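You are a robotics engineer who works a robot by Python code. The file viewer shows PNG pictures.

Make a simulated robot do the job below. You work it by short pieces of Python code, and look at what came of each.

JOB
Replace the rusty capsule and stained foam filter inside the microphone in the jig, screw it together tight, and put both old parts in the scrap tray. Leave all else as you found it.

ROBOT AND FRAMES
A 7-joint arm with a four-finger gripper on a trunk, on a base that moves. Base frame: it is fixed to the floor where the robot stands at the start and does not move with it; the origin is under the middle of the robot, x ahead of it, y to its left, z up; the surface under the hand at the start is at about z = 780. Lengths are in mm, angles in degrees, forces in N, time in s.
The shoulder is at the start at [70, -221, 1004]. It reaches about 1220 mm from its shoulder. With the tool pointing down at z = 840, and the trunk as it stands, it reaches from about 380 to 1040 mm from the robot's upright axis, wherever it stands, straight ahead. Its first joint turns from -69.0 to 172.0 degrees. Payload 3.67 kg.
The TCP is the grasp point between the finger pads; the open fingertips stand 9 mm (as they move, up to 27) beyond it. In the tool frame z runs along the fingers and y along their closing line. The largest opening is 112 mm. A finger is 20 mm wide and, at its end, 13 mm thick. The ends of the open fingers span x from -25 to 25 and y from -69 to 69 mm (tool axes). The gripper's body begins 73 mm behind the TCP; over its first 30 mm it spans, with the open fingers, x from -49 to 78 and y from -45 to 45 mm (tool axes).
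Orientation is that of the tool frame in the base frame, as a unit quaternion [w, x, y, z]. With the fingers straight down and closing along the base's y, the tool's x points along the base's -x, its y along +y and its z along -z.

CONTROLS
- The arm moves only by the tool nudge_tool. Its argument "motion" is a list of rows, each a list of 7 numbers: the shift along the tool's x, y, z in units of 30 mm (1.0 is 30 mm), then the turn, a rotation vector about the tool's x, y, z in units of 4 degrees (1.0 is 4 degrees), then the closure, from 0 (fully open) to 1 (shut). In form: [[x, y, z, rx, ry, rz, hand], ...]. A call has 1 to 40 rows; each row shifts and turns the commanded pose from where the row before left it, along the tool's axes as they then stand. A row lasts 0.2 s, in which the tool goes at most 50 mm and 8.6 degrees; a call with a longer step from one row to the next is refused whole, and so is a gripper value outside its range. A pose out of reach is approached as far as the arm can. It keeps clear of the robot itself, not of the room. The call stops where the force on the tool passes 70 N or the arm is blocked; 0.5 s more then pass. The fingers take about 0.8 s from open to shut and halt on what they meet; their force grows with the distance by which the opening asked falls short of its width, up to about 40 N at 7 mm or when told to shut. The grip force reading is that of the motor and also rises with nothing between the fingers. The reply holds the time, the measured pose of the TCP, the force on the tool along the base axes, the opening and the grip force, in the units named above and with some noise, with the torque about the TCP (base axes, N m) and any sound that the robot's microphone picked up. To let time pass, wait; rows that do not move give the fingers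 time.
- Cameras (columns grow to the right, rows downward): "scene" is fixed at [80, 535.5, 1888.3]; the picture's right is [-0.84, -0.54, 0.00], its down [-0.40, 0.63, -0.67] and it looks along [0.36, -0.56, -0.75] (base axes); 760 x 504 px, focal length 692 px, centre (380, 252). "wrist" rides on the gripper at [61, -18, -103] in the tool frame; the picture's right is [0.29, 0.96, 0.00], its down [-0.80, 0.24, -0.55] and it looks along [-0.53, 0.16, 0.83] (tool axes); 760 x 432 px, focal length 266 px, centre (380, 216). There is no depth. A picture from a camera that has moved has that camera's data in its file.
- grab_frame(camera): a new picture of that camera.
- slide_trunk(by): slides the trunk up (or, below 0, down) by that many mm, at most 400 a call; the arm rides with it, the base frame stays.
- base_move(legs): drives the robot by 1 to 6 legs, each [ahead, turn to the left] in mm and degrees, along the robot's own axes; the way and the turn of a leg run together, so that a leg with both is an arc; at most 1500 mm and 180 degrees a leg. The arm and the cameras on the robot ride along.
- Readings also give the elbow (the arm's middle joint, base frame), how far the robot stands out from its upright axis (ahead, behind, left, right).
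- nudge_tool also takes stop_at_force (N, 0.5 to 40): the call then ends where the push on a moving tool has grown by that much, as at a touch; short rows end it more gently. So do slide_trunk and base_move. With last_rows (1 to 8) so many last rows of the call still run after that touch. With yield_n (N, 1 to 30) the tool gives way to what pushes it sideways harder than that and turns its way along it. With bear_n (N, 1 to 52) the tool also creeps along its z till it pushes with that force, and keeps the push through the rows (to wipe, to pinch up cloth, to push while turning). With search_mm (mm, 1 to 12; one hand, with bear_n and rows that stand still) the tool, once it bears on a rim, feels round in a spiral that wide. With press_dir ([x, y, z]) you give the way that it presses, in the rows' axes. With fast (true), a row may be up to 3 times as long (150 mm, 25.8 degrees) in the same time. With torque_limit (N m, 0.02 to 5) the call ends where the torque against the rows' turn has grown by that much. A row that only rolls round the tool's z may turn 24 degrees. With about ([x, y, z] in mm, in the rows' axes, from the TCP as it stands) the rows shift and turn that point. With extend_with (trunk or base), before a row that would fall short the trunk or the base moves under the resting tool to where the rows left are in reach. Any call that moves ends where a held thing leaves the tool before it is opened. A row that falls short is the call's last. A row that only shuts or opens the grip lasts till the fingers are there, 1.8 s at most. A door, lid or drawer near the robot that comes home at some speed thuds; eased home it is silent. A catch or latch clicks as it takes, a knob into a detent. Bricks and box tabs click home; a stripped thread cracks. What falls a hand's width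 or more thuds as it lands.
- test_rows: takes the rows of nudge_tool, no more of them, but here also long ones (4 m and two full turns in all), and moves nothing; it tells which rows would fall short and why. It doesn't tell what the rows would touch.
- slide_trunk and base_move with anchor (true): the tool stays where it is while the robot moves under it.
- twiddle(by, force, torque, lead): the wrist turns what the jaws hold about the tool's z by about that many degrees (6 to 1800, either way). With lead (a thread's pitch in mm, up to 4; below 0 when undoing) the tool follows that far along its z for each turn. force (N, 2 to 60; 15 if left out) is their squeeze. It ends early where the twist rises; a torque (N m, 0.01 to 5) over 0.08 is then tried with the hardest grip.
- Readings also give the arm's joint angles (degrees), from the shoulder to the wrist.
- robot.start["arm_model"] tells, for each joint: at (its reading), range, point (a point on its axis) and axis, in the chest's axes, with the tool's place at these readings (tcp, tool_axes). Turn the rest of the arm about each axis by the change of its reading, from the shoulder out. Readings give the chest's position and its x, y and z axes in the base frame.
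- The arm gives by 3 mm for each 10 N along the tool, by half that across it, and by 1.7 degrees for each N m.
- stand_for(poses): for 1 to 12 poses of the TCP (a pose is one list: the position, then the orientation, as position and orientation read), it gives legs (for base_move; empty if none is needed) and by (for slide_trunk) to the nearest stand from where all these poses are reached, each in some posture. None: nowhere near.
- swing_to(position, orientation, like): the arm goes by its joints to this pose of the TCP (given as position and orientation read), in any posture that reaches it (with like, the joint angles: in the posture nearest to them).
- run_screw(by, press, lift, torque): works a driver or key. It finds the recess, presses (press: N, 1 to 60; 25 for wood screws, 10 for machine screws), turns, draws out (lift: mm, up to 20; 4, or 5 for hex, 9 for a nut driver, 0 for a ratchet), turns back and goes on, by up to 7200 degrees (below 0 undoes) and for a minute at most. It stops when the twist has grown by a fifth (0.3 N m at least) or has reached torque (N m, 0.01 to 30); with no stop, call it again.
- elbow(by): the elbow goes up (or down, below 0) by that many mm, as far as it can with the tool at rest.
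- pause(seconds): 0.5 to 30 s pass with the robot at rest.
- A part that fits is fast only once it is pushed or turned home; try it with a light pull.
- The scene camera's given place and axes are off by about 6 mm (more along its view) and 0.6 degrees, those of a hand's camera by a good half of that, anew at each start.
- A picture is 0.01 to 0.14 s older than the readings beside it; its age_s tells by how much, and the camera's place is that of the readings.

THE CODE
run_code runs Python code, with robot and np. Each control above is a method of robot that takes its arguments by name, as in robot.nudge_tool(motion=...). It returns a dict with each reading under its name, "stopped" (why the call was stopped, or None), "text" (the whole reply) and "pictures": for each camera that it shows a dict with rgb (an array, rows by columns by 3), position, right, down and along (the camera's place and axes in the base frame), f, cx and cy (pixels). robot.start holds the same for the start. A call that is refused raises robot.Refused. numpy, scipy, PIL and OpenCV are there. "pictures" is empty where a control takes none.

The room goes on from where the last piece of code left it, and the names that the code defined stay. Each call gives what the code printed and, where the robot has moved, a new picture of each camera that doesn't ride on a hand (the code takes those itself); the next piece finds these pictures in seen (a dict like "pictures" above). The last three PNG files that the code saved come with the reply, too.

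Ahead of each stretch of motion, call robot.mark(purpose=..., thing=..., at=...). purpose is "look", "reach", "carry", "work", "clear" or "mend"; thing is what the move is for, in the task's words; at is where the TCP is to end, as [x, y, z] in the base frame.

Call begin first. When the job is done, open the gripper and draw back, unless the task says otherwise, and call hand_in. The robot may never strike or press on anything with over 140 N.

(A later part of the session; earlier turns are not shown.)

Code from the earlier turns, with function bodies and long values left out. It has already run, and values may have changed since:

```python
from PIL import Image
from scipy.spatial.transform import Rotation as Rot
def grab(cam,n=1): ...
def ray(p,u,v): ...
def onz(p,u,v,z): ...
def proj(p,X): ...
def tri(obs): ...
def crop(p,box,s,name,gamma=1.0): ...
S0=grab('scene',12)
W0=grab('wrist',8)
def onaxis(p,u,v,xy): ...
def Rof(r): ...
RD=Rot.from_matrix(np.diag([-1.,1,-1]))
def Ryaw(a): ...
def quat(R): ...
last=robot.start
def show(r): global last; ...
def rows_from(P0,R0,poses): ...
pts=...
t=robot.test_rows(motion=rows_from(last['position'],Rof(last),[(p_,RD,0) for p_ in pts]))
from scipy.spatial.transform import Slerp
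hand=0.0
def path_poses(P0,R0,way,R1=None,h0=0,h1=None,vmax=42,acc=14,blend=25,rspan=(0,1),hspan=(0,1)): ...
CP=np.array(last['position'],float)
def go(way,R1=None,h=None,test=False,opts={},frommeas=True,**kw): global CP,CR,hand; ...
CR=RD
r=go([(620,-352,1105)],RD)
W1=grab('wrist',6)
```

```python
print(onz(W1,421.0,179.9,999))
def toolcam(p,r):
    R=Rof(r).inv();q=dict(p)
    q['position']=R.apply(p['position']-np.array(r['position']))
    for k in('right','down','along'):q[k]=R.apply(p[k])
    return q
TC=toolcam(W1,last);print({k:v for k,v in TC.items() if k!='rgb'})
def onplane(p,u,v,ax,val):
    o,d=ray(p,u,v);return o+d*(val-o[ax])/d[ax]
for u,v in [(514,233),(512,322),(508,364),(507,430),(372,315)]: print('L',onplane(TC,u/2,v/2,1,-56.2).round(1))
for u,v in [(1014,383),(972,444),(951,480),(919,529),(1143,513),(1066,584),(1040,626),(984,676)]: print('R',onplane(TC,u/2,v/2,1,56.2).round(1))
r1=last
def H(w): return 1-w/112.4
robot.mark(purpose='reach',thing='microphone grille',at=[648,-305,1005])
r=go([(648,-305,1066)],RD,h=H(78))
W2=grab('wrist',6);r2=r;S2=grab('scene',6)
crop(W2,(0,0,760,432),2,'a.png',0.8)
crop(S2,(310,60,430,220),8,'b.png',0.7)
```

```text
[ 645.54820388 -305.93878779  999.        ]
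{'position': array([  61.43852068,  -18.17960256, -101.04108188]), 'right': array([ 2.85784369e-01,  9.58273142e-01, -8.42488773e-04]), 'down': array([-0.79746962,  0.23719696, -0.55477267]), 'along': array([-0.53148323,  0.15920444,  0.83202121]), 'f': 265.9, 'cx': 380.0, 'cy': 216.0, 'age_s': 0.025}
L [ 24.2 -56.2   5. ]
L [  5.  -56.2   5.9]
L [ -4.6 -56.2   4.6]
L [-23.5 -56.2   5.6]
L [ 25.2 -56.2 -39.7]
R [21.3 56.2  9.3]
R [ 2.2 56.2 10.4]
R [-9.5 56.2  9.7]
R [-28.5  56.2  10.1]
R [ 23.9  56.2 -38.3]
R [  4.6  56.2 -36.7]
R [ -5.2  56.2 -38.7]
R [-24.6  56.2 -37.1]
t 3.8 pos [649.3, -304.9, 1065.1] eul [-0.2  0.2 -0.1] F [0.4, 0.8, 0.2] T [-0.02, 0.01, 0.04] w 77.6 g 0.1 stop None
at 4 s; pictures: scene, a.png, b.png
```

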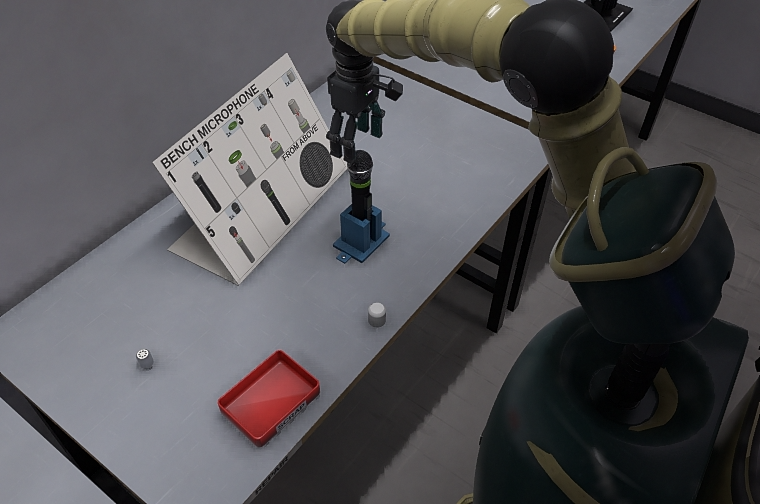

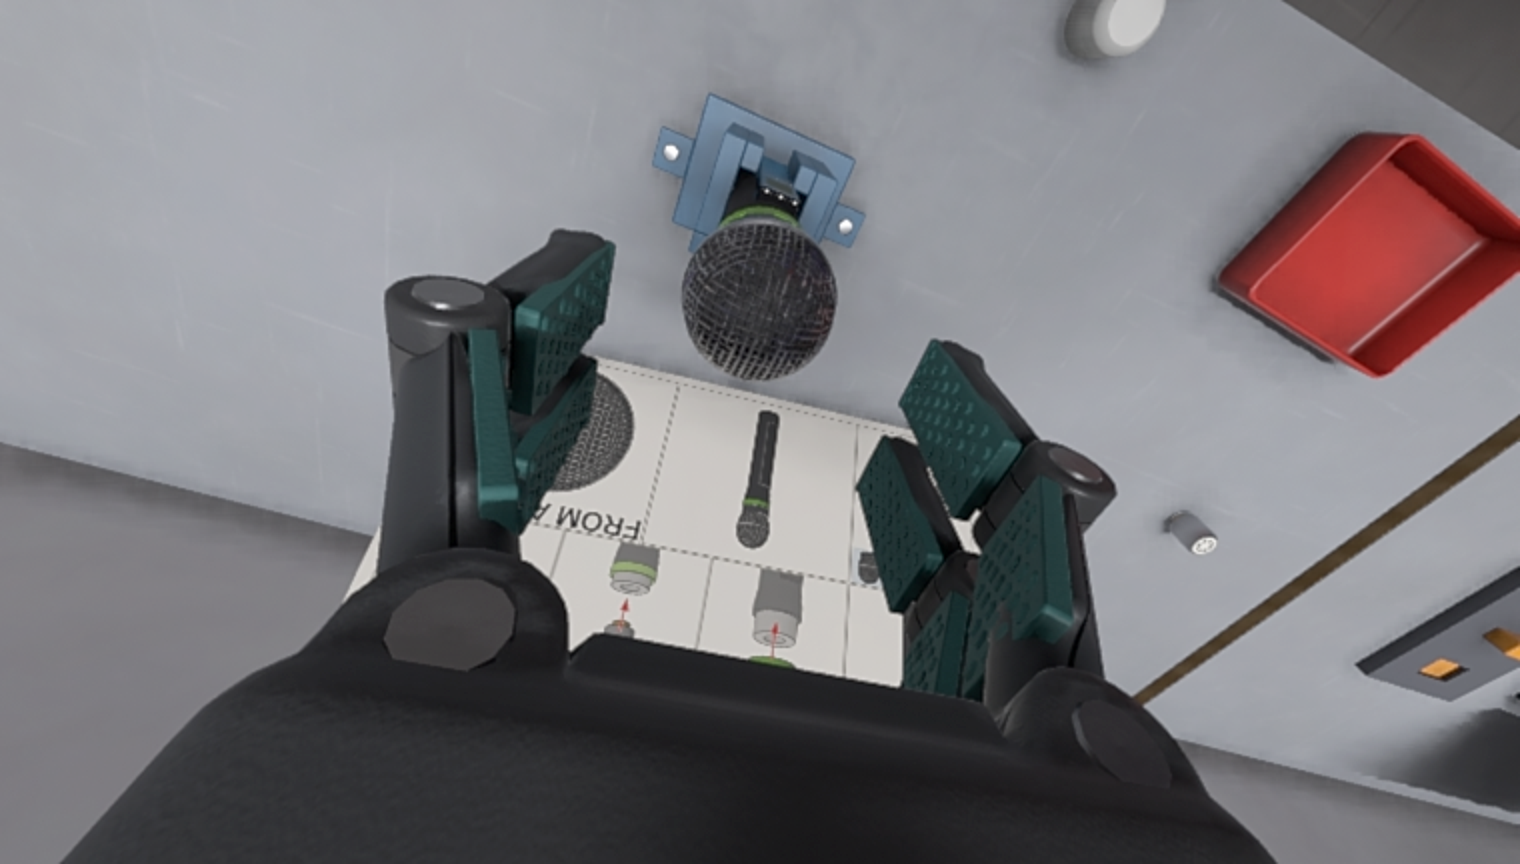

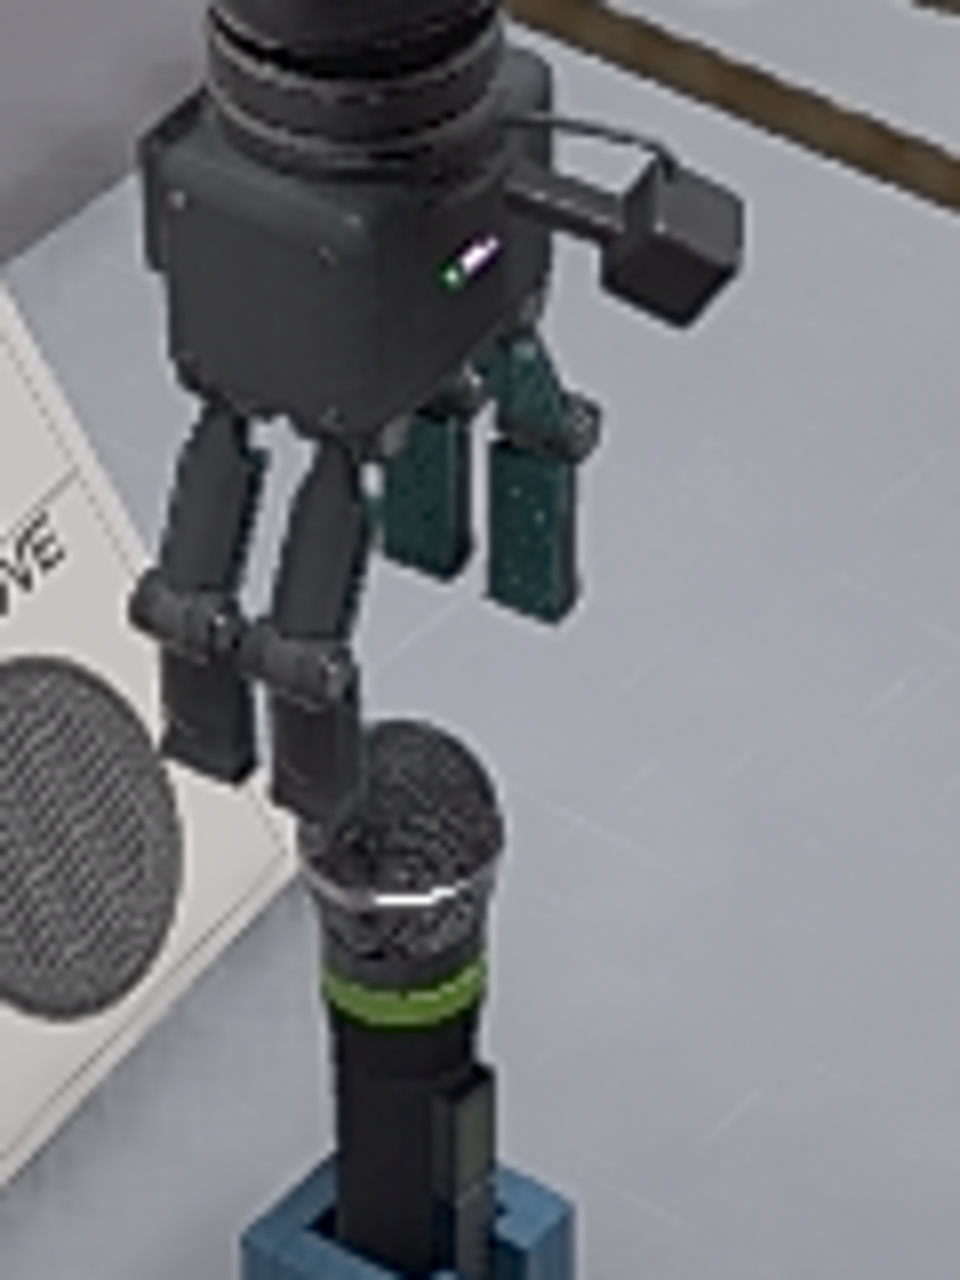

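```python
from scipy.optimize import least_squares
def adj(p,x):
    B=np.array([p['right'],p['down'],p['along']]).T
    q=dict(p);q['position']=np.array(p['position'])+B@x[:3]
    B2=B@Rot.from_rotvec(x[3:6],degrees=True).as_matrix()
    q['right'],q['down'],q['along']=B2.T
    return q
TC2=toolcam(W2,r2);print(TC2['position'],toolcam(W0,robot.start)['position'])
obs={
 'sf':[('w',W0,911/2,461/2),('w',W1,345+164/8,70+263/8),('w',W2,671/2,152/2)],
 'sn':[('s',S0,343.6,257.1),('w',W1,345+756/8,70+508/8),('w',W2,846/2,226.5/2)],
 'c3':[('w',W0,942/2,437/2),('w',W1,345+305/8,70+69/8),('w',W2,709/2,94/2),('s',S0,320+69.8,140+93.8)],
 'c2':[('w',W1,345+799/8,70+289/8),('w',W2,855/2,160/2),('s',S0,320+41.6,140+120.9)],
 'c4':[('w',W0,903/2,490/2),('w',W1,345+156/8,70+492/8),('w',W2,673/2,220/2)],
 'foam':[('w',W0,1203/2,425/2),('w',W1,1131/2,100/2),('s',S0,110+1335/5,280+140/5)],
 'caps':[('w',W0,1229/2,667/2),('w',W2,1204/2,544/2),('s',S0,125+352/20,338+322/20)],
 'gr':[('s',S0,360.2,163.2),('w',W1,345+608/8,70+882/8),('w',W2,759.5/2,301.5/2)],
}
padobs=[(TC,-56.2,25,0,514,233),(TC,-56.2,5,0,512,322),(TC,-56.2,-5,0,508,364),(TC,-56.2,-25,0,507,430),
(TC,56.2,25,0,1014,383),(TC,56.2,5,0,972,444),(TC,56.2,-5,0,951,480),(TC,56.2,-25,0,919,529),
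(TC,-38.8,25,1,615,243),(TC,-38.8,5,1,602,321),(TC,-38.8,-5,1,596,360),(TC,-38.8,-25,1,587,420),
(TC,38.8,25,1,933,341),(TC,38.8,5,1,899,403),(TC,38.8,-5,1,884,438),(TC,38.8,-25,1,857,488)]
names=list(obs)
def res(x):
    xw,xs=x[:6],x[6:12];zt=x[12:14];dy=x[14];X=x[15:].reshape(-1,3)
    e=[*(xw[:3]/3.5),*(xw[3:]/0.4),*(xs[:3]/7),*(xs[3:]/0.6),(zt[0]-9)/1.0,dy/1.0]
    for n,P in zip(names,X):
        for c,p,u,v in obs[n]:
            e+=list((proj(adj(p,xw if c=='w' else xs),P)-(u,v))/0.6)
    for p,y,xx,k,u,v in padobs:
        e+=list((proj(adj(p,xw),(xx,y+np.sign(y)*dy,zt[k]))-(u/2,v/2))/1.0)
    return np.array(e)
x0=np.r_[np.zeros(12),9,18,0,np.concatenate([tri([o[1:] for o in obs[n]])[0] for n in names])]
sol=least_squares(res,x0);x=sol.x
XW,XS=x[:6],x[6:12]
print(XW.round(2),XS.round(2),x[12:15].round(1))
for n,P in zip(names,x[15:].reshape(-1,3)):print(n,P.round(1))
print(sol.fun.round(1))
print(np.sqrt(np.diag(np.linalg.inv(sol.jac.T@sol.jac))).round(2))
```

```text
[  61.66981967  -19.83192141 -102.07579652] [  60.32999485  -17.77897001 -101.54205999]
[ 2.95 -1.55 -2.47  0.01 -0.4  -0.47] [ 8.06  3.28  0.05 -0.08  0.57 -0.07] [ 9.1 21.2  1. ]
sf [ 638.6 -369.4  785.5]
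sn [ 648.3 -245.1  783.9]
c3 [ 600.5 -353.6  786.3]
c2 [ 608.3 -255.1  786.7]
c4 [ 679.5 -359.7  783.9]
foam [ 501.1 -148.3  817.8]
caps [807.3 168.9 812.2]
gr [ 641.7 -306.7 1002.8]
[ 0.8 -0.4 -0.7  0.  -1.  -1.2  1.2  0.5  0.  -0.1  1.  -0.1  0.1  1.
  0.2  0.2 -0.9 -0.4  0.6  0.3 -0.6 -0.3 -0.2 -0.4  0.2 -0.1  0.2 -0.2
 -0.8  0.2  0.6 -0.3 -0.5 -0.2 -0.7 -0.3  0.6  0.2 -0.  -0.1 -0.4  0.7
 -0.5 -1.1  0.7  0.5  0.2  0.7 -0.3 -0.1  0.4  0.5 -0.3 -0.2  0.2  0.4
  0.2  0.1  0.7  0.  -0.5  0.   0.5  0.2 -0.   0.3 -0.9  0.6  0.3 -1.
 -0.7  0.3  0.1 -1.2 -0.2  1.5  0.8 -1.8 -0.   0.  -0.5  0.4  0.3  1.4
  0.7 -0.5  0.7  0.9  0.2 -0.8  0.1  1.2 -0.1 -1.6 -0.4 -0.1]
[0.49 0.71 1.1  0.2  0.17 0.13 5.68 6.03 6.05 0.25 0.23 0.21 0.96 1.09
 0.34 1.35 1.06 2.62 1.37 1.   3.09 1.3  1.   2.4  1.3  0.97 3.   1.45
 1.07 2.85 1.36 1.32 2.33 1.82 2.34 3.17 0.87 0.45 2.24]
at 4 s; pictures: none, as the robot has not moved
```

```python
def gw(n=4): return adj(grab('wrist',n),XW)
def gs(n=6): return adj(grab('scene',n),XS)
print([robot.grab_frame(camera='wrist')['pictures']['wrist']['position'] for _ in range(3)])
robot.mark(purpose='reach',thing='microphone grille',at=[642.3,-306.8,1004])
r=go([(642.3,-306.8,1040),(642.3,-306.8,1004)],RD,h=H(66),acc=10)
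print(r['text'])
W3=gw();r3=r;S3=gs()
print(toolcam(adj(W3,-XW),r)['position'])
crop(W3,(190,60,570,380),4,'a.png',0.7)
crop(S3,(310,90,430,250),8,'b.png',0.7)
```

```text
[array([ 588. , -324.2, 1167.5]), array([ 588. , -324.2, 1167.5]), array([ 588. , -324.2, 1167.5])]
t 5.3 pos [642.0, -307.2, 1004.9] eul [ 0.1 -0.1 -0.1] F [0.7, -0.3, 0.2] T [0.0, -0.03, 0.0] w 66.8 g 0.1 stop None
t: 5.3
position: [642.0, -307.2, 1004.9]
orientation: [0.001, 0.001, 1.0, 0.001]
ft_force: [0.7, -0.3, 0.2]
ft_torque: [0.0, -0.03, 0.0]
width: 66.8
grasp_force: 0.1
joint angles: [160.1, -13.5, -21.1, 112.3, 23.7, -55.5, -30.2]
elbow: [275.1, -111.9, 1471.9]
joints allow a turn about the tool's z of: [0.0, -210.0]
trunk travel left (down, up): [-452.0, 388.0]
robot x, y, heading: [0.0, -1.4, 0.2]
stands out: [709.0, 280.0, 300.0, 373.0]
chest position: [0.6, -0.7, 1004.4]
chest axes: [[1.0, 0.0, -0.0001], [0.0, 1.0, 0.0002], [0.0001, -0.0002, 1.0]]
[  62.04750232  -19.42194432 -102.19333042]
at 5 s; pictures: scene, a.png, b.png
```

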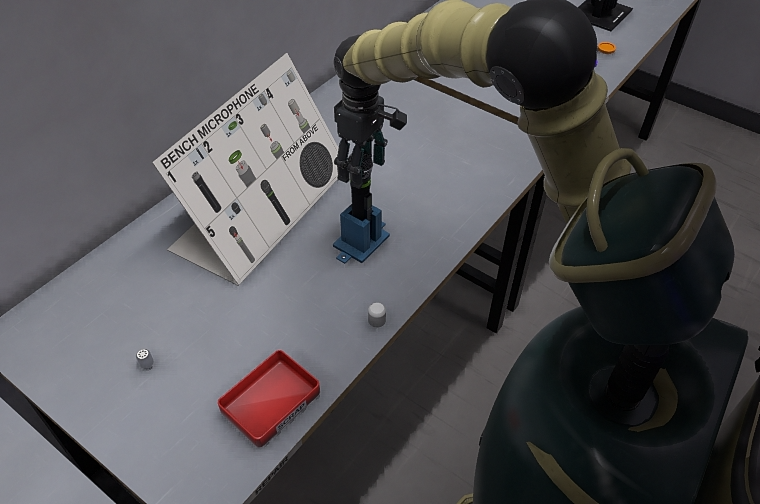

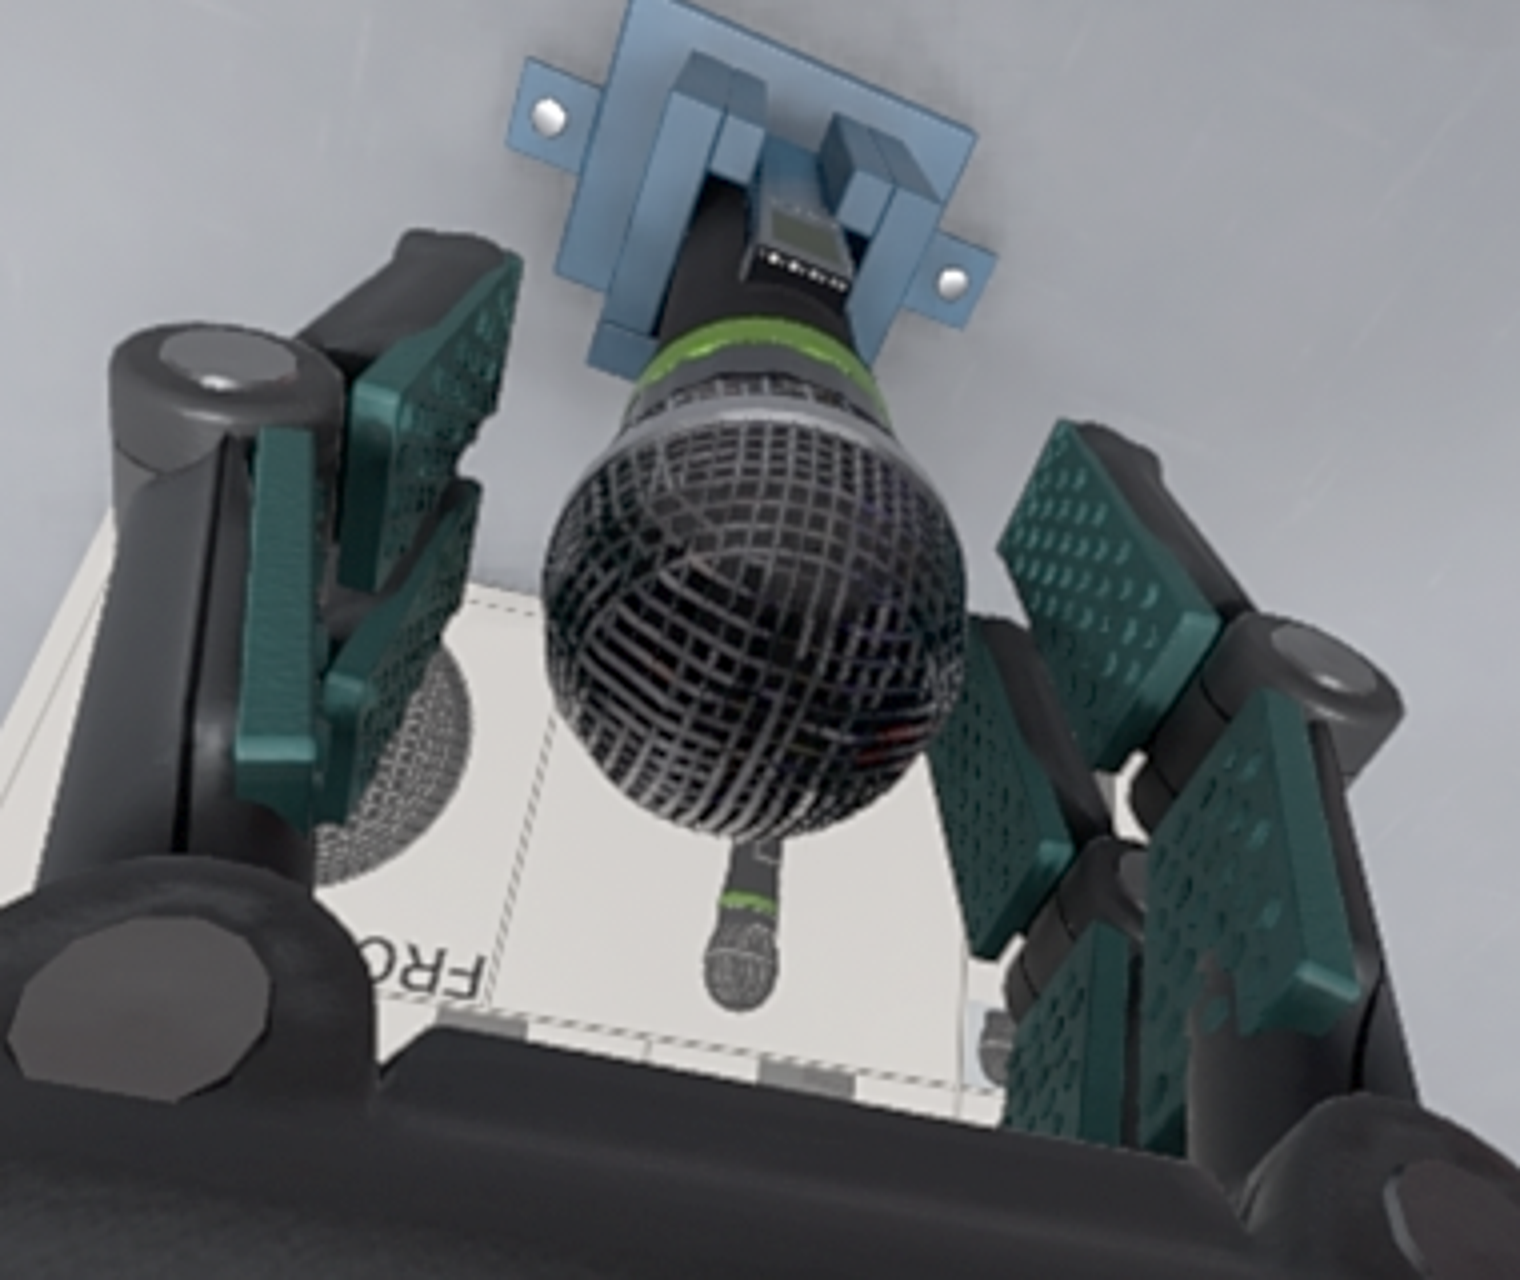

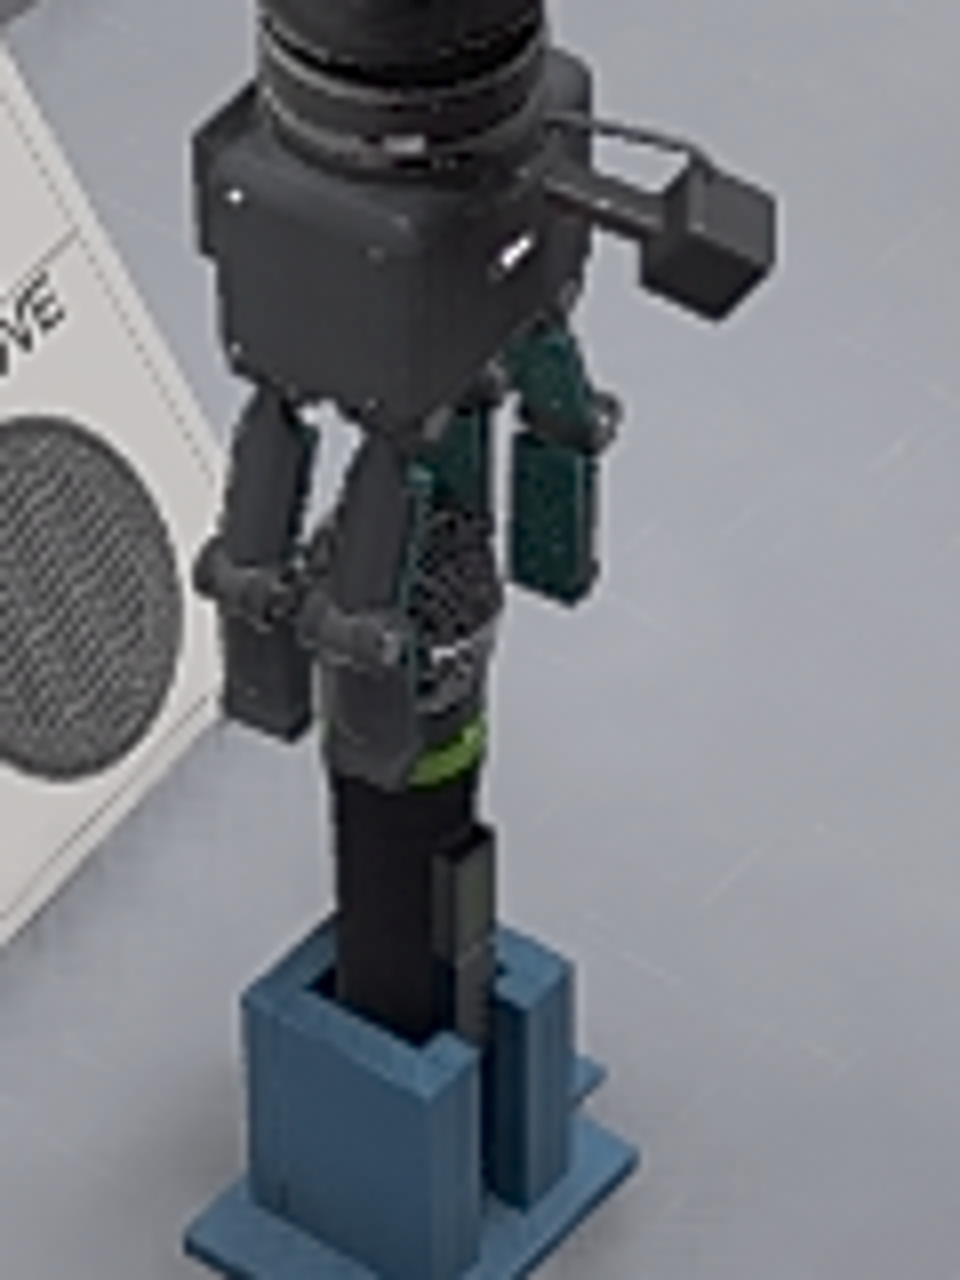

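```python
Wa1,Wa2=adj(W1,XW),adj(W2,XW);Sa0=adj(S0,XS)
X,e=tri([(Wa1,345+608/8,70+882/8),(Wa2,759.5/2,303/2),(W3,378.75,217.5)]);print(X,e)
print('R',np.linalg.norm(X-W3['position'])*np.sin(np.arctan(53/265.9)))
print(onz(W3,190+548/4,60+117/4,785),onz(W3,190+952/4,60+282/4,785))
CAMT=np.array([61.3,-18.6,-102.2]) # camera place in tool frame (mean)
BT=np.array([TC['right'],TC['down'],TC['along']]).T
Bs=[np.array([q[k] for k in('right','down','along')]).T for q in (TC,TC2,toolcam(W0,robot.start),toolcam(adj(W3,-XW),r3))]
BT=Rot.from_matrix(Bs).mean().as_matrix()
def pose():
    p=robot.grab_frame(camera='wrist')['pictures']['wrist']
    R=Rot.from_matrix(np.array([p['right'],p['down'],p['along']]).T@BT.T)
    return np.array(p['position'])-R.apply(CAMT),R
P,R=pose();print(P,(R*RD.inv()).as_euler('xyz',degrees=True))
print(robot.grab_frame(camera='wrist').keys())
```

```text
[ 639.56575387 -307.43069439 1009.78079363] [1.2087533441019838, 0.17912111933371358, 1.0628264972699772]
R 23.100583387774446
[ 639.15218055 -369.50866795  785.        ] [ 648.4118446  -244.92295207  785.        ]
[ 641.17759205 -307.84351507 1004.85379159] [ 0.1399862  -0.10083735  0.00637797]
dict_keys(['stopped', 'text', 'taken', 'pictures'])
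at 5 s; pictures: none, as the robot has not moved
```

```python
from PIL import ImageDraw
def overlay(p,box,s,circs,gamma=0.7,pts=()):
    a=(255*(p['rgb']/255.)**gamma).astype(np.uint8)
    im=Image.fromarray(a).crop(box); im=im.resize((int(im.width*s),int(im.height*s)),Image.BICUBIC)
    d=ImageDraw.Draw(im);cols=['red','cyan','yellow','magenta','orange','blue']
    for i,(x,y,z,rad) in enumerate(circs):
        t=np.linspace(0,2*np.pi,48,endpoint=False);uv=(proj(p,np.c_[x+rad*np.cos(t),y+rad*np.sin(t),z+0*t])-box[:2])*s
        for u,v in uv:d.ellipse((u-1.5,v-1.5,u+1.5,v+1.5),fill=cols[i%6])
    for X in pts:
        u,v=(proj(p,X)-box[:2])*s;d.ellipse((u-3,v-3,u+3,v+3),fill='lime')
    return im
def side(ims,name):
    W=sum(i.width for i in ims);Hh=max(i.height for i in ims);o=Image.new('RGB',(W,Hh));x=0
    for i in ims:o.paste(i,(x,0));x+=i.width
    o.save(name)
def fitcirc(p,uv,z,rad=None):
    P=np.array([onz(p,u,v,z)[:2] for u,v in uv])
    f=lambda x:np.linalg.norm(P-x[:2],axis=1)-(x[2] if rad is None else rad)
    s=least_squares(f,np.r_[P.mean(0),20]);return s.x.round(2),s.fun.round(1)
for nm,u,v in [('band',402,247),('ring',407,415)]:
    print(nm,onaxis(Sa0,320+u/10,140+v/10,(643.8,-307.2)))
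c3=lambda L:[(190+u/4,60+v/4) for u,v in L]
for z in (950,955): print(fitcirc(W3,c3([(640,380),(690,333),(760,315),(830,338),(876,390)]),z))
for z in (996,1000,1004): print(fitcirc(W3,c3([(560,515),(600,455),(680,405),(760,392),(850,412),(920,470),(955,530)]),z))
cs=[(643.8,-307.2,1000,25.3),(643.8,-307.2,953,20.5)]
side([overlay(W3,(310,120,450,280),5,cs),overlay(Wa1,(380,125,460,215),8,cs),overlay(Sa0,(340,145,380,200),12,cs)],'a.png')
```

```text
band (array([ 643.26630186, -307.562695  ,  997.62663621]), np.float64(1350.0444206233212))
ring (array([ 642.91772101, -307.79905224,  953.7583068 ]), np.float64(1379.3090551169473))
(array([ 644.87, -305.72,   20.93]), array([ 0. , -0.1,  0.1, -0.1,  0. ]))
(array([ 642.7 , -306.32,   20.27]), array([ 0. , -0.1,  0.1, -0.1,  0. ]))
(array([ 642.95, -305.89,   25.06]), array([ 0.1, -0.1, -0. ,  0.1,  0.2, -0.3,  0.1]))
(array([ 640.58, -306.56,   24.16]), array([ 0.1, -0.1, -0. ,  0.1,  0.1, -0.3,  0.1]))
(array([ 638.2 , -307.23,   23.27]), array([ 0.1, -0.1, -0. ,  0.1,  0.1, -0.3,  0.1]))
at 5 s; pictures: a.png
```

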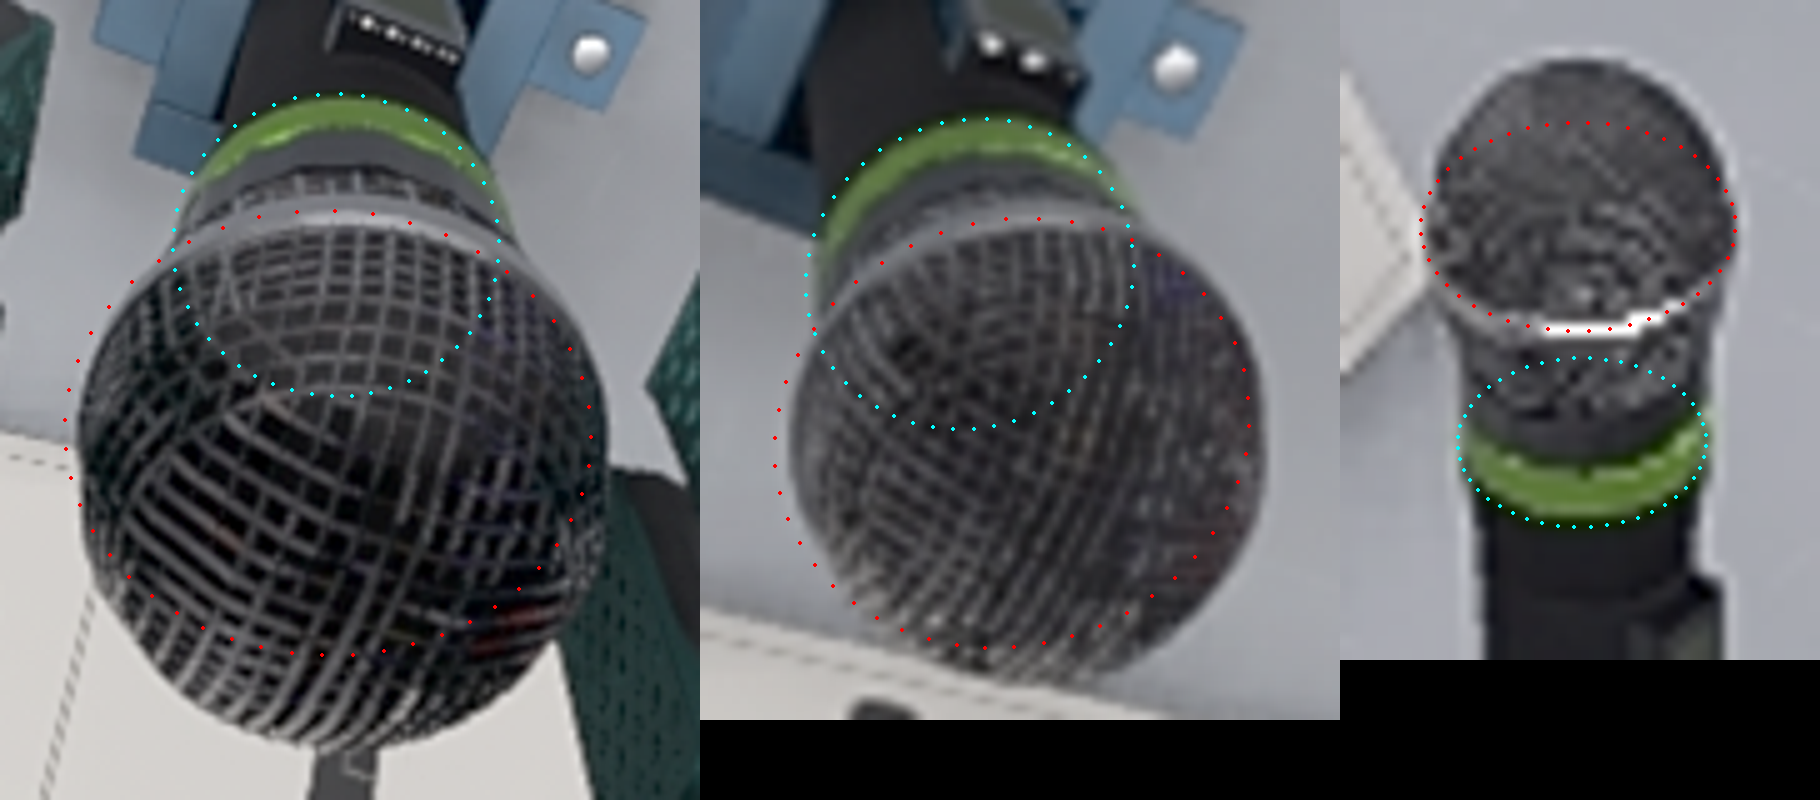

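```python
def step(d=(0,0,0),yaw=0,h=None,n=1,still=0,**opts):
    global hand
    if h is not None: hand=h
    R=Rof(last);dl=R.inv().apply(np.array(d,float))/30/n
    rows=[[*map(float,dl),0,0,yaw/4/n,hand]]*n+[[0,0,0,0,0,0,hand]]*still
    r=robot.nudge_tool(motion=rows,**opts);show(r);return r
robot.mark(purpose='reach',thing='microphone grille',at=[643,-306,1004])
r=step((1.0,1.0,-1),h=H(44),still=4)
print(r['text']);print(pose()[0])
W4=gw();crop(W4,(190,60,570,380),3,'a.png',0.7)
```

```text
t 6.4 pos [643.4, -307.1, 1003.2] eul [ 0.1 -0.1 -0. ] F [0.4, 1.2, 1.8] T [-0.02, -0.04, 0.02] w 46.3 g 8.0 stop None
t: 6.4
position: [643.4, -307.1, 1003.2]
orientation: [0.001, 0.0, 1.0, 0.001]
ft_force: [0.4, 1.2, 1.8]
mean force: [0.08, -0.04, 1.43]
ft_torque: [-0.02, -0.04, 0.02]
width: 46.3
grasp_force: 8.0
joint angles: [160.0, -13.5, -21.0, 112.2, 23.7, -55.5, -30.1]
elbow: [273.5, -112.7, 1470.3]
joints allow a turn about the tool's z of: [0.0, -210.0]
trunk travel left (down, up): [-452.0, 388.0]
robot x, y, heading: [0.0, -1.4, 0.2]
stands out: [710.0, 280.0, 300.0, 371.0]
chest position: [0.6, -0.7, 1004.4]
chest axes: [[1.0, 0.0, -0.0001], [0.0, 1.0, 0.0002], [0.0001, -0.0002, 1.0]]
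[ 642.60448853 -306.59537359 1004.55860395]
at 6 s; pictures: scene, a.png
```

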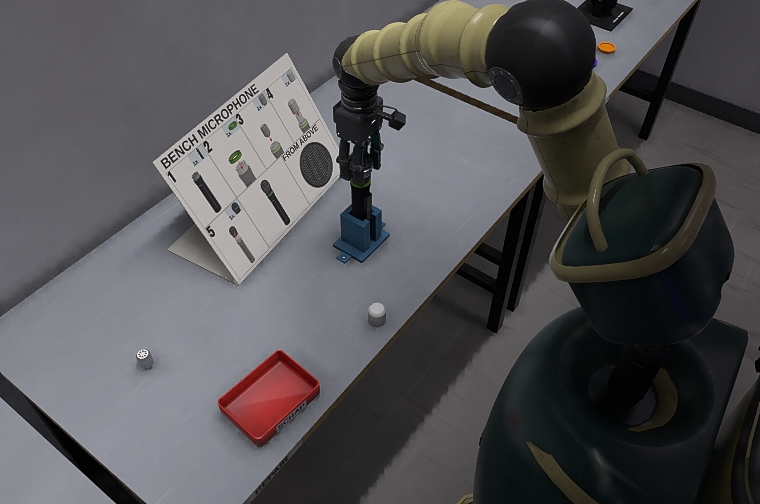

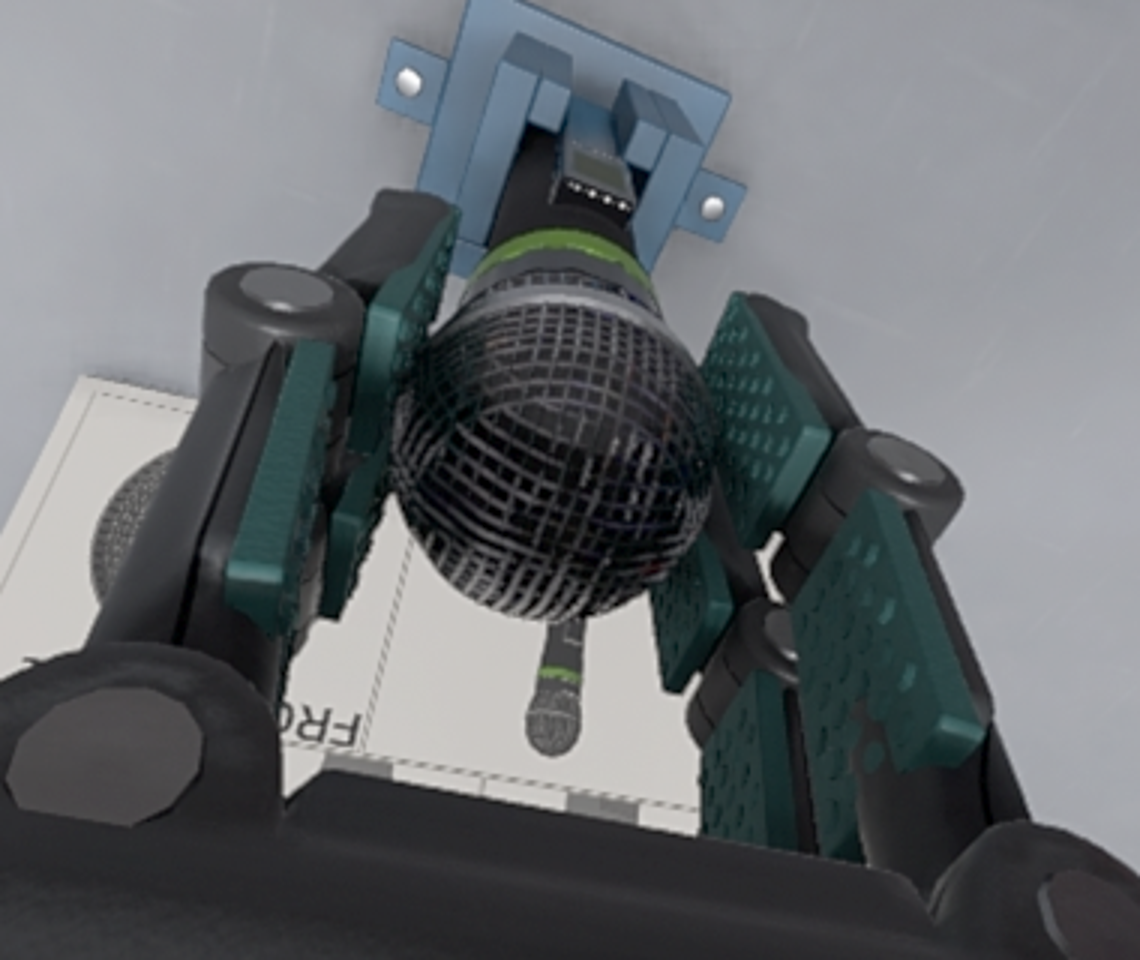

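```python
robot.mark(purpose='work',thing='microphone grille',at=[643,-306.5,1008])
r=robot.twiddle(by=-720,force=30,torque=1.2,lead=-2.0)
show(r);print(r['text']);print(pose()[0])
W5=gw();crop(W5,(190,60,570,380),3,'a.png',0.7)
S5=gs();crop(S5,(310,90,430,270),7,'b.png',0.7)
```

```text
t 30.2 pos [642.1, -306.6, 1009.3] eul [  -0.8    0.5 -170.2] F [0.5, 0.5, -3.2] T [-0.04, -0.03, 0.04] w 46.3 g 39.1 stop it has come off its thread and is still held
t: 30.2
position: [642.1, -306.6, 1009.3]
orientation: [-0.007, 0.996, 0.085, 0.004]
ft_force: [0.5, 0.5, -3.2]
ft_torque: [-0.04, -0.03, 0.04]
width: 46.3
grasp_force: 39.1
joint angles: [154.0, 47.0, 33.4, 112.0, -54.0, -75.7, -150.0]
elbow: [258.2, -585.2, 1324.0]
trunk travel left (down, up): [-452.0, 388.0]
robot x, y, heading: [0.0, -1.4, 0.2]
stands out: [725.0, 280.0, 300.0, 688.0]
chest position: [0.8, -1.1, 1004.3]
chest axes: [[1.0, 0.0, -0.0003], [0.0, 1.0, 0.0006], [0.0003, -0.0006, 1.0]]
fingers rolled: -371.0
strokes: 4
stopped: it has come off its thread and is still held
[ 642.74661798 -307.63564161 1010.47442863]
at 30 s; pictures: scene, a.png, b.png
```

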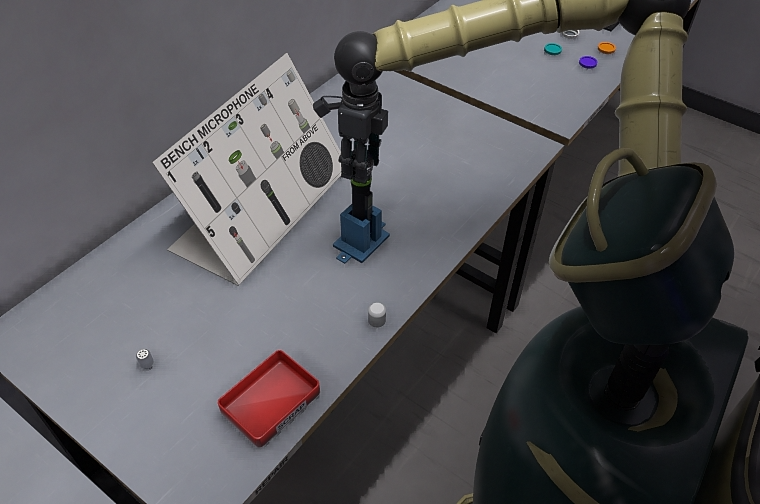

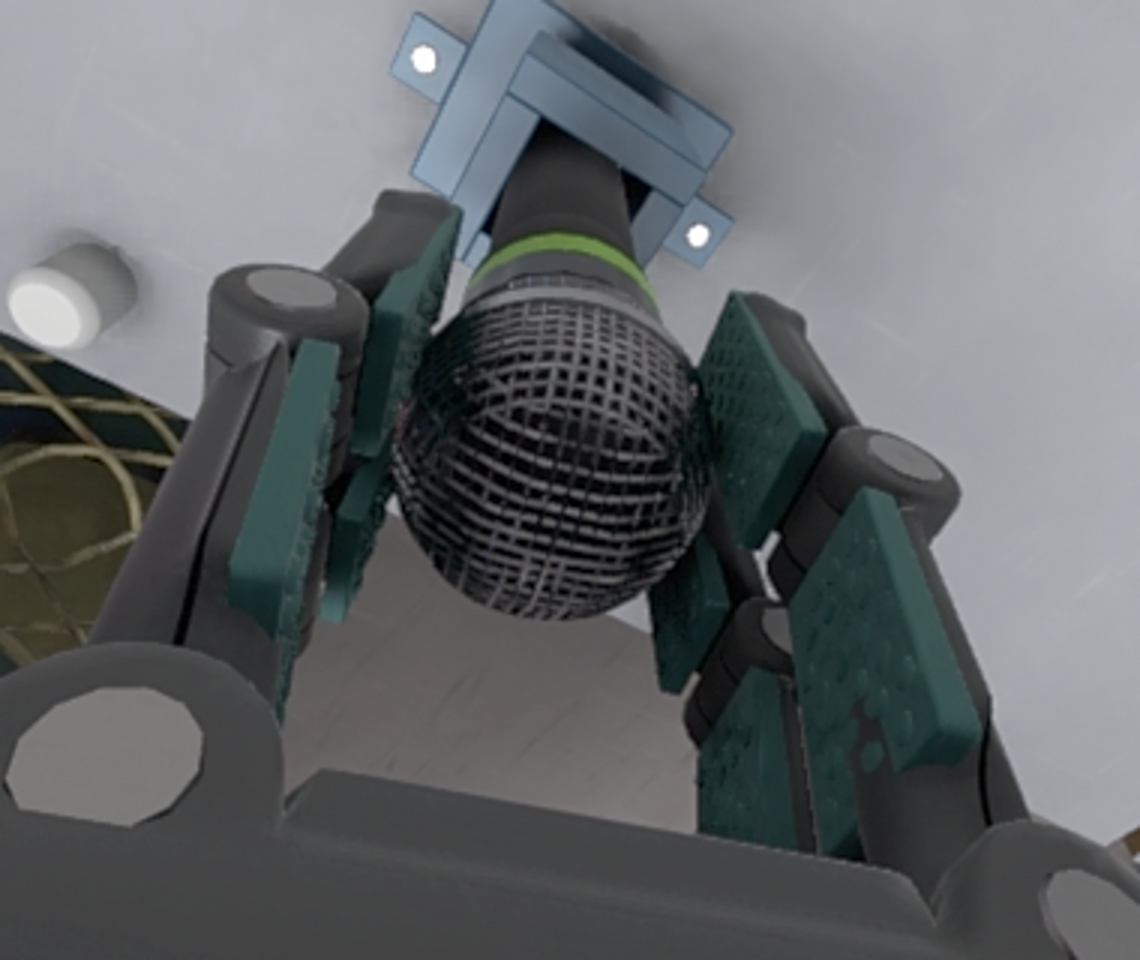

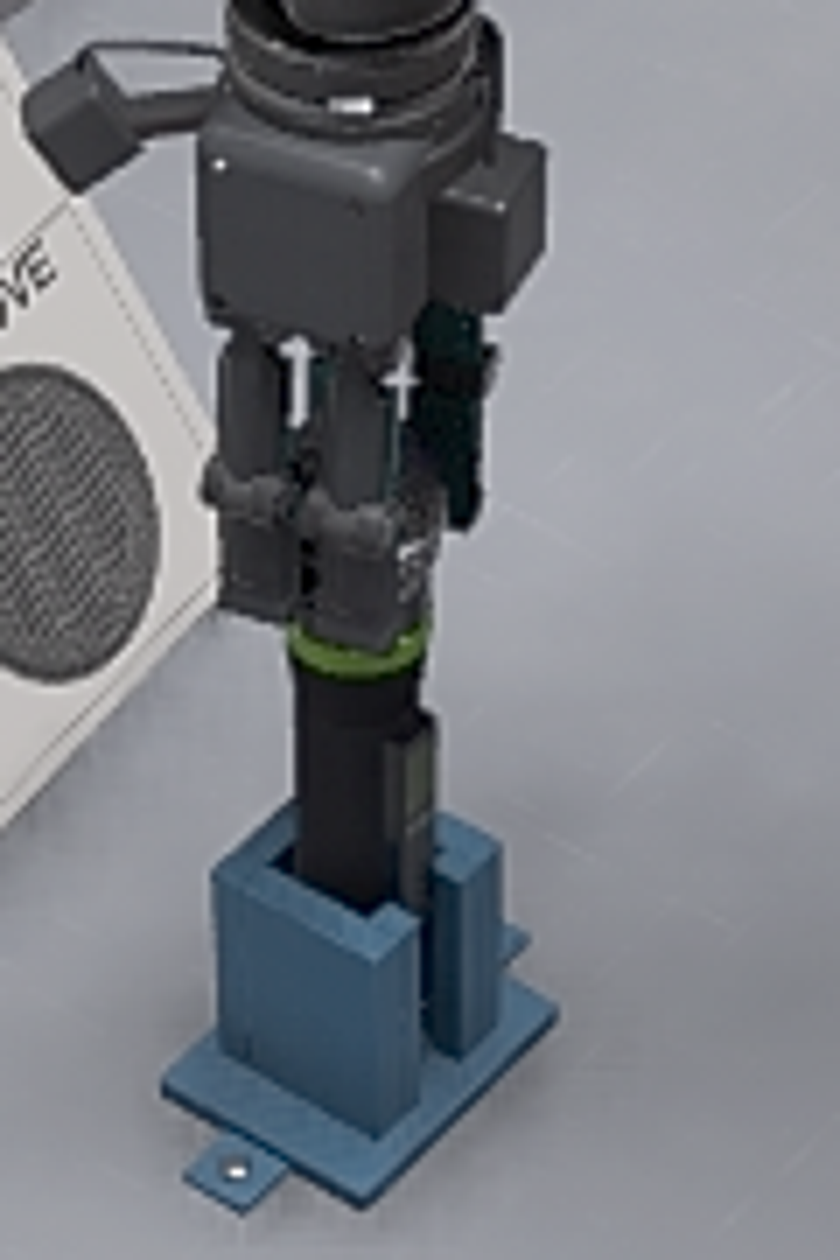

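```python
hand=1.0
S5=gs(12)
cs=[(643.2,-306.5,953,20.5)]
side([overlay(Sa0,(335,160,390,240),12,cs,0.55),overlay(S5,(335,160,390,240),12,cs,0.55)],'a.png')
r=robot.pause(seconds=0.5);print(r['text'])
```

```text
t: 30.7
position: [642.1, -306.6, 1009.3]
orientation: [-0.007, 0.996, 0.085, 0.004]
ft_force: [0.2, -0.7, -2.8]
mean force: [0.19, -0.56, -2.39]
ft_torque: [0.02, 0.01, -0.02]
width: 46.3
grasp_force: 39.2
joint angles: [154.0, 47.0, 33.4, 112.0, -54.0, -75.7, -150.0]
elbow: [258.2, -585.2, 1324.0]
trunk travel left (down, up): [-452.0, 388.0]
robot x, y, heading: [0.0, -1.4, 0.2]
stands out: [725.0, 280.0, 300.0, 688.0]
chest position: [0.8, -1.1, 1004.4]
chest axes: [[1.0, 0.0, -0.0003], [0.0, 1.0, 0.0006], [0.0003, -0.0006, 1.0]]
at 31 s; pictures: scene, a.png
```

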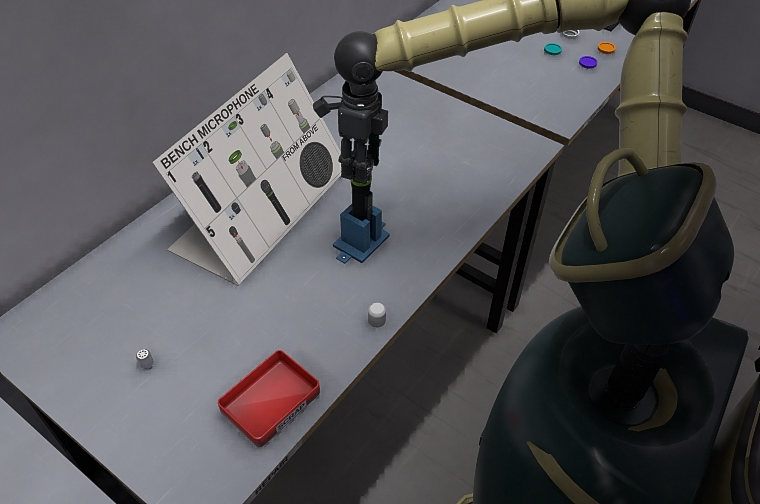

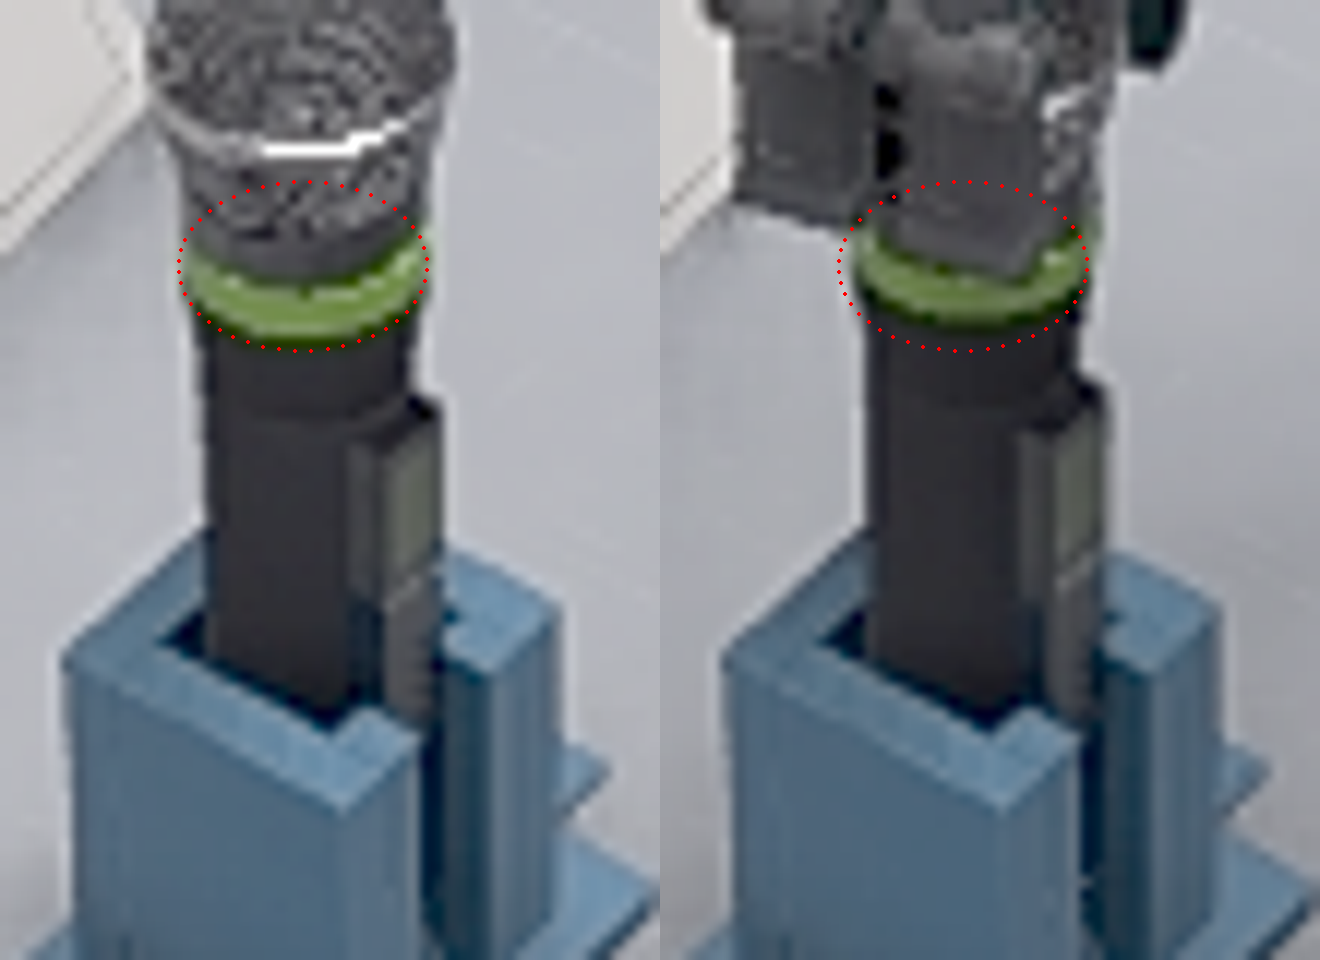

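```python
print(robot.test_rows(motion=[[0,0,0,0,0,6,0.5]]*15)['text'])
print(robot.test_rows(motion=[[0,0,0,0,0,6,0.5]]*12+[[0,0,0,0,0,-6,1]]*12)['text'])
P,R=pose();print(P,(R*RD.inv()).as_euler('xyz',degrees=True),R.apply([0,0,1]))
print(onz(W5,190+423/3,60+59/3,785),onz(W5,190+698/3,60+235/3,785))
```

```text
every row is in reach
every row is in reach
[ 642.74470508 -307.648591   1010.47891359] [  -0.71151505    0.56357079 -170.18969811] [ 0.00757558  0.01391217 -0.99987452]
[ 645.98216605 -242.6188409   785.        ] [ 636.40028659 -367.66426046  785.        ]
at 31 s; pictures: scene
```

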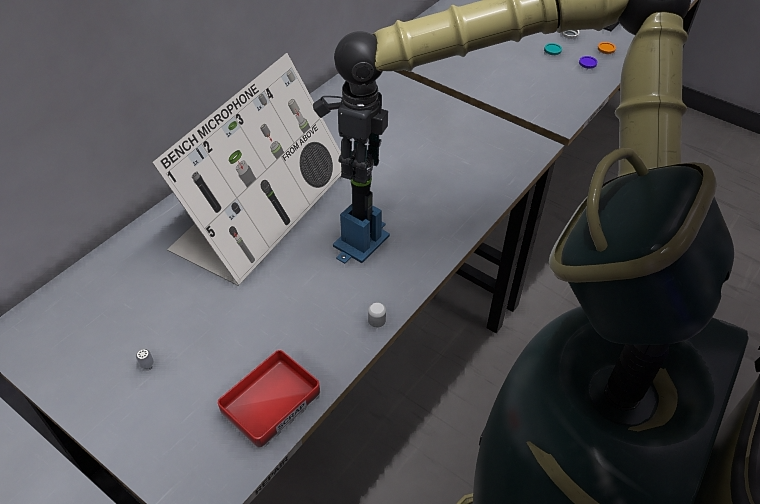

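```python
AX=np.array([642.5,-306.2])
def cur():
    P,R=pose();R2=Rof(last)
    return (P+np.array(last['position']))/2,Rot.concatenate([R,R2]).mean()
def yawof(R): return (R*RD.inv()).as_euler('xyz',degrees=True)[2]
def go(way,R1=None,h=None,test=False,opts={},extra=[],**kw):
    global hand
    P0,R0=cur()
    if R1 is None: R1=Ryaw(yawof(R0))
    poses=path_poses(P0,R0,way,R1,hand,h,**kw)
    rows=rows_from(P0,R0,poses)+extra
    if test:
        print(len(rows),robot.test_rows(motion=rows)['text']);return
    r=robot.nudge_tool(motion=rows,**opts)
    hand=rows[-1][6];show(r)
    print('   cur',cur()[0].round(1),'mean',r.get('mean force'),'j',r['joint angles'],[ (k,r[k]) for k in r if 'sound' in k or 'heard' in k]);return r
def roll(a,h,mx=24):
    n=int(np.ceil(abs(a)/mx));return [[0,0,0,0,0,a/n/4,h]]*n
def still(h,n=1): return [[0,0,0,0,0,0,h]]*n
def run(rows,**opts):
    global hand
    r=robot.nudge_tool(motion=rows,**opts);hand=rows[-1][6];show(r)
    print('   cur',cur()[0].round(1),'mean',r.get('mean force'),'j',r['joint angles'],[ (k,r[k]) for k in r if 'sound' in k or 'heard' in k]);return r
robot.mark(purpose='work',thing='microphone grille',at=[*AX,1006])
ho=H(58)
r=go([(*AX,1005.5)],extra=still(ho)+roll(264,ho))
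W6=gw();crop(W6,(190,60,570,380),3,'a.png',0.7)
S6=gs();side([overlay(Sa0,(335,140,390,220),12,cs,0.55),overlay(S6,(335,140,390,220),12,cs,0.55)],'b.png')
```

```text
t 34.0 pos [642.6, -307.4, 1008.4] eul [  0.2   0.1 -74.5] F [-0.5, -1.1, -0.4] T [0.04, 0.0, 0.0] w 57.8 g 0.2 stop None
   cur [ 642.8 -307.6 1008.7] mean None j [162.3, -7.5, -15.8, 111.9, 14.9, -53.6, 52.3] []
at 34 s; pictures: scene, a.png, b.png
```

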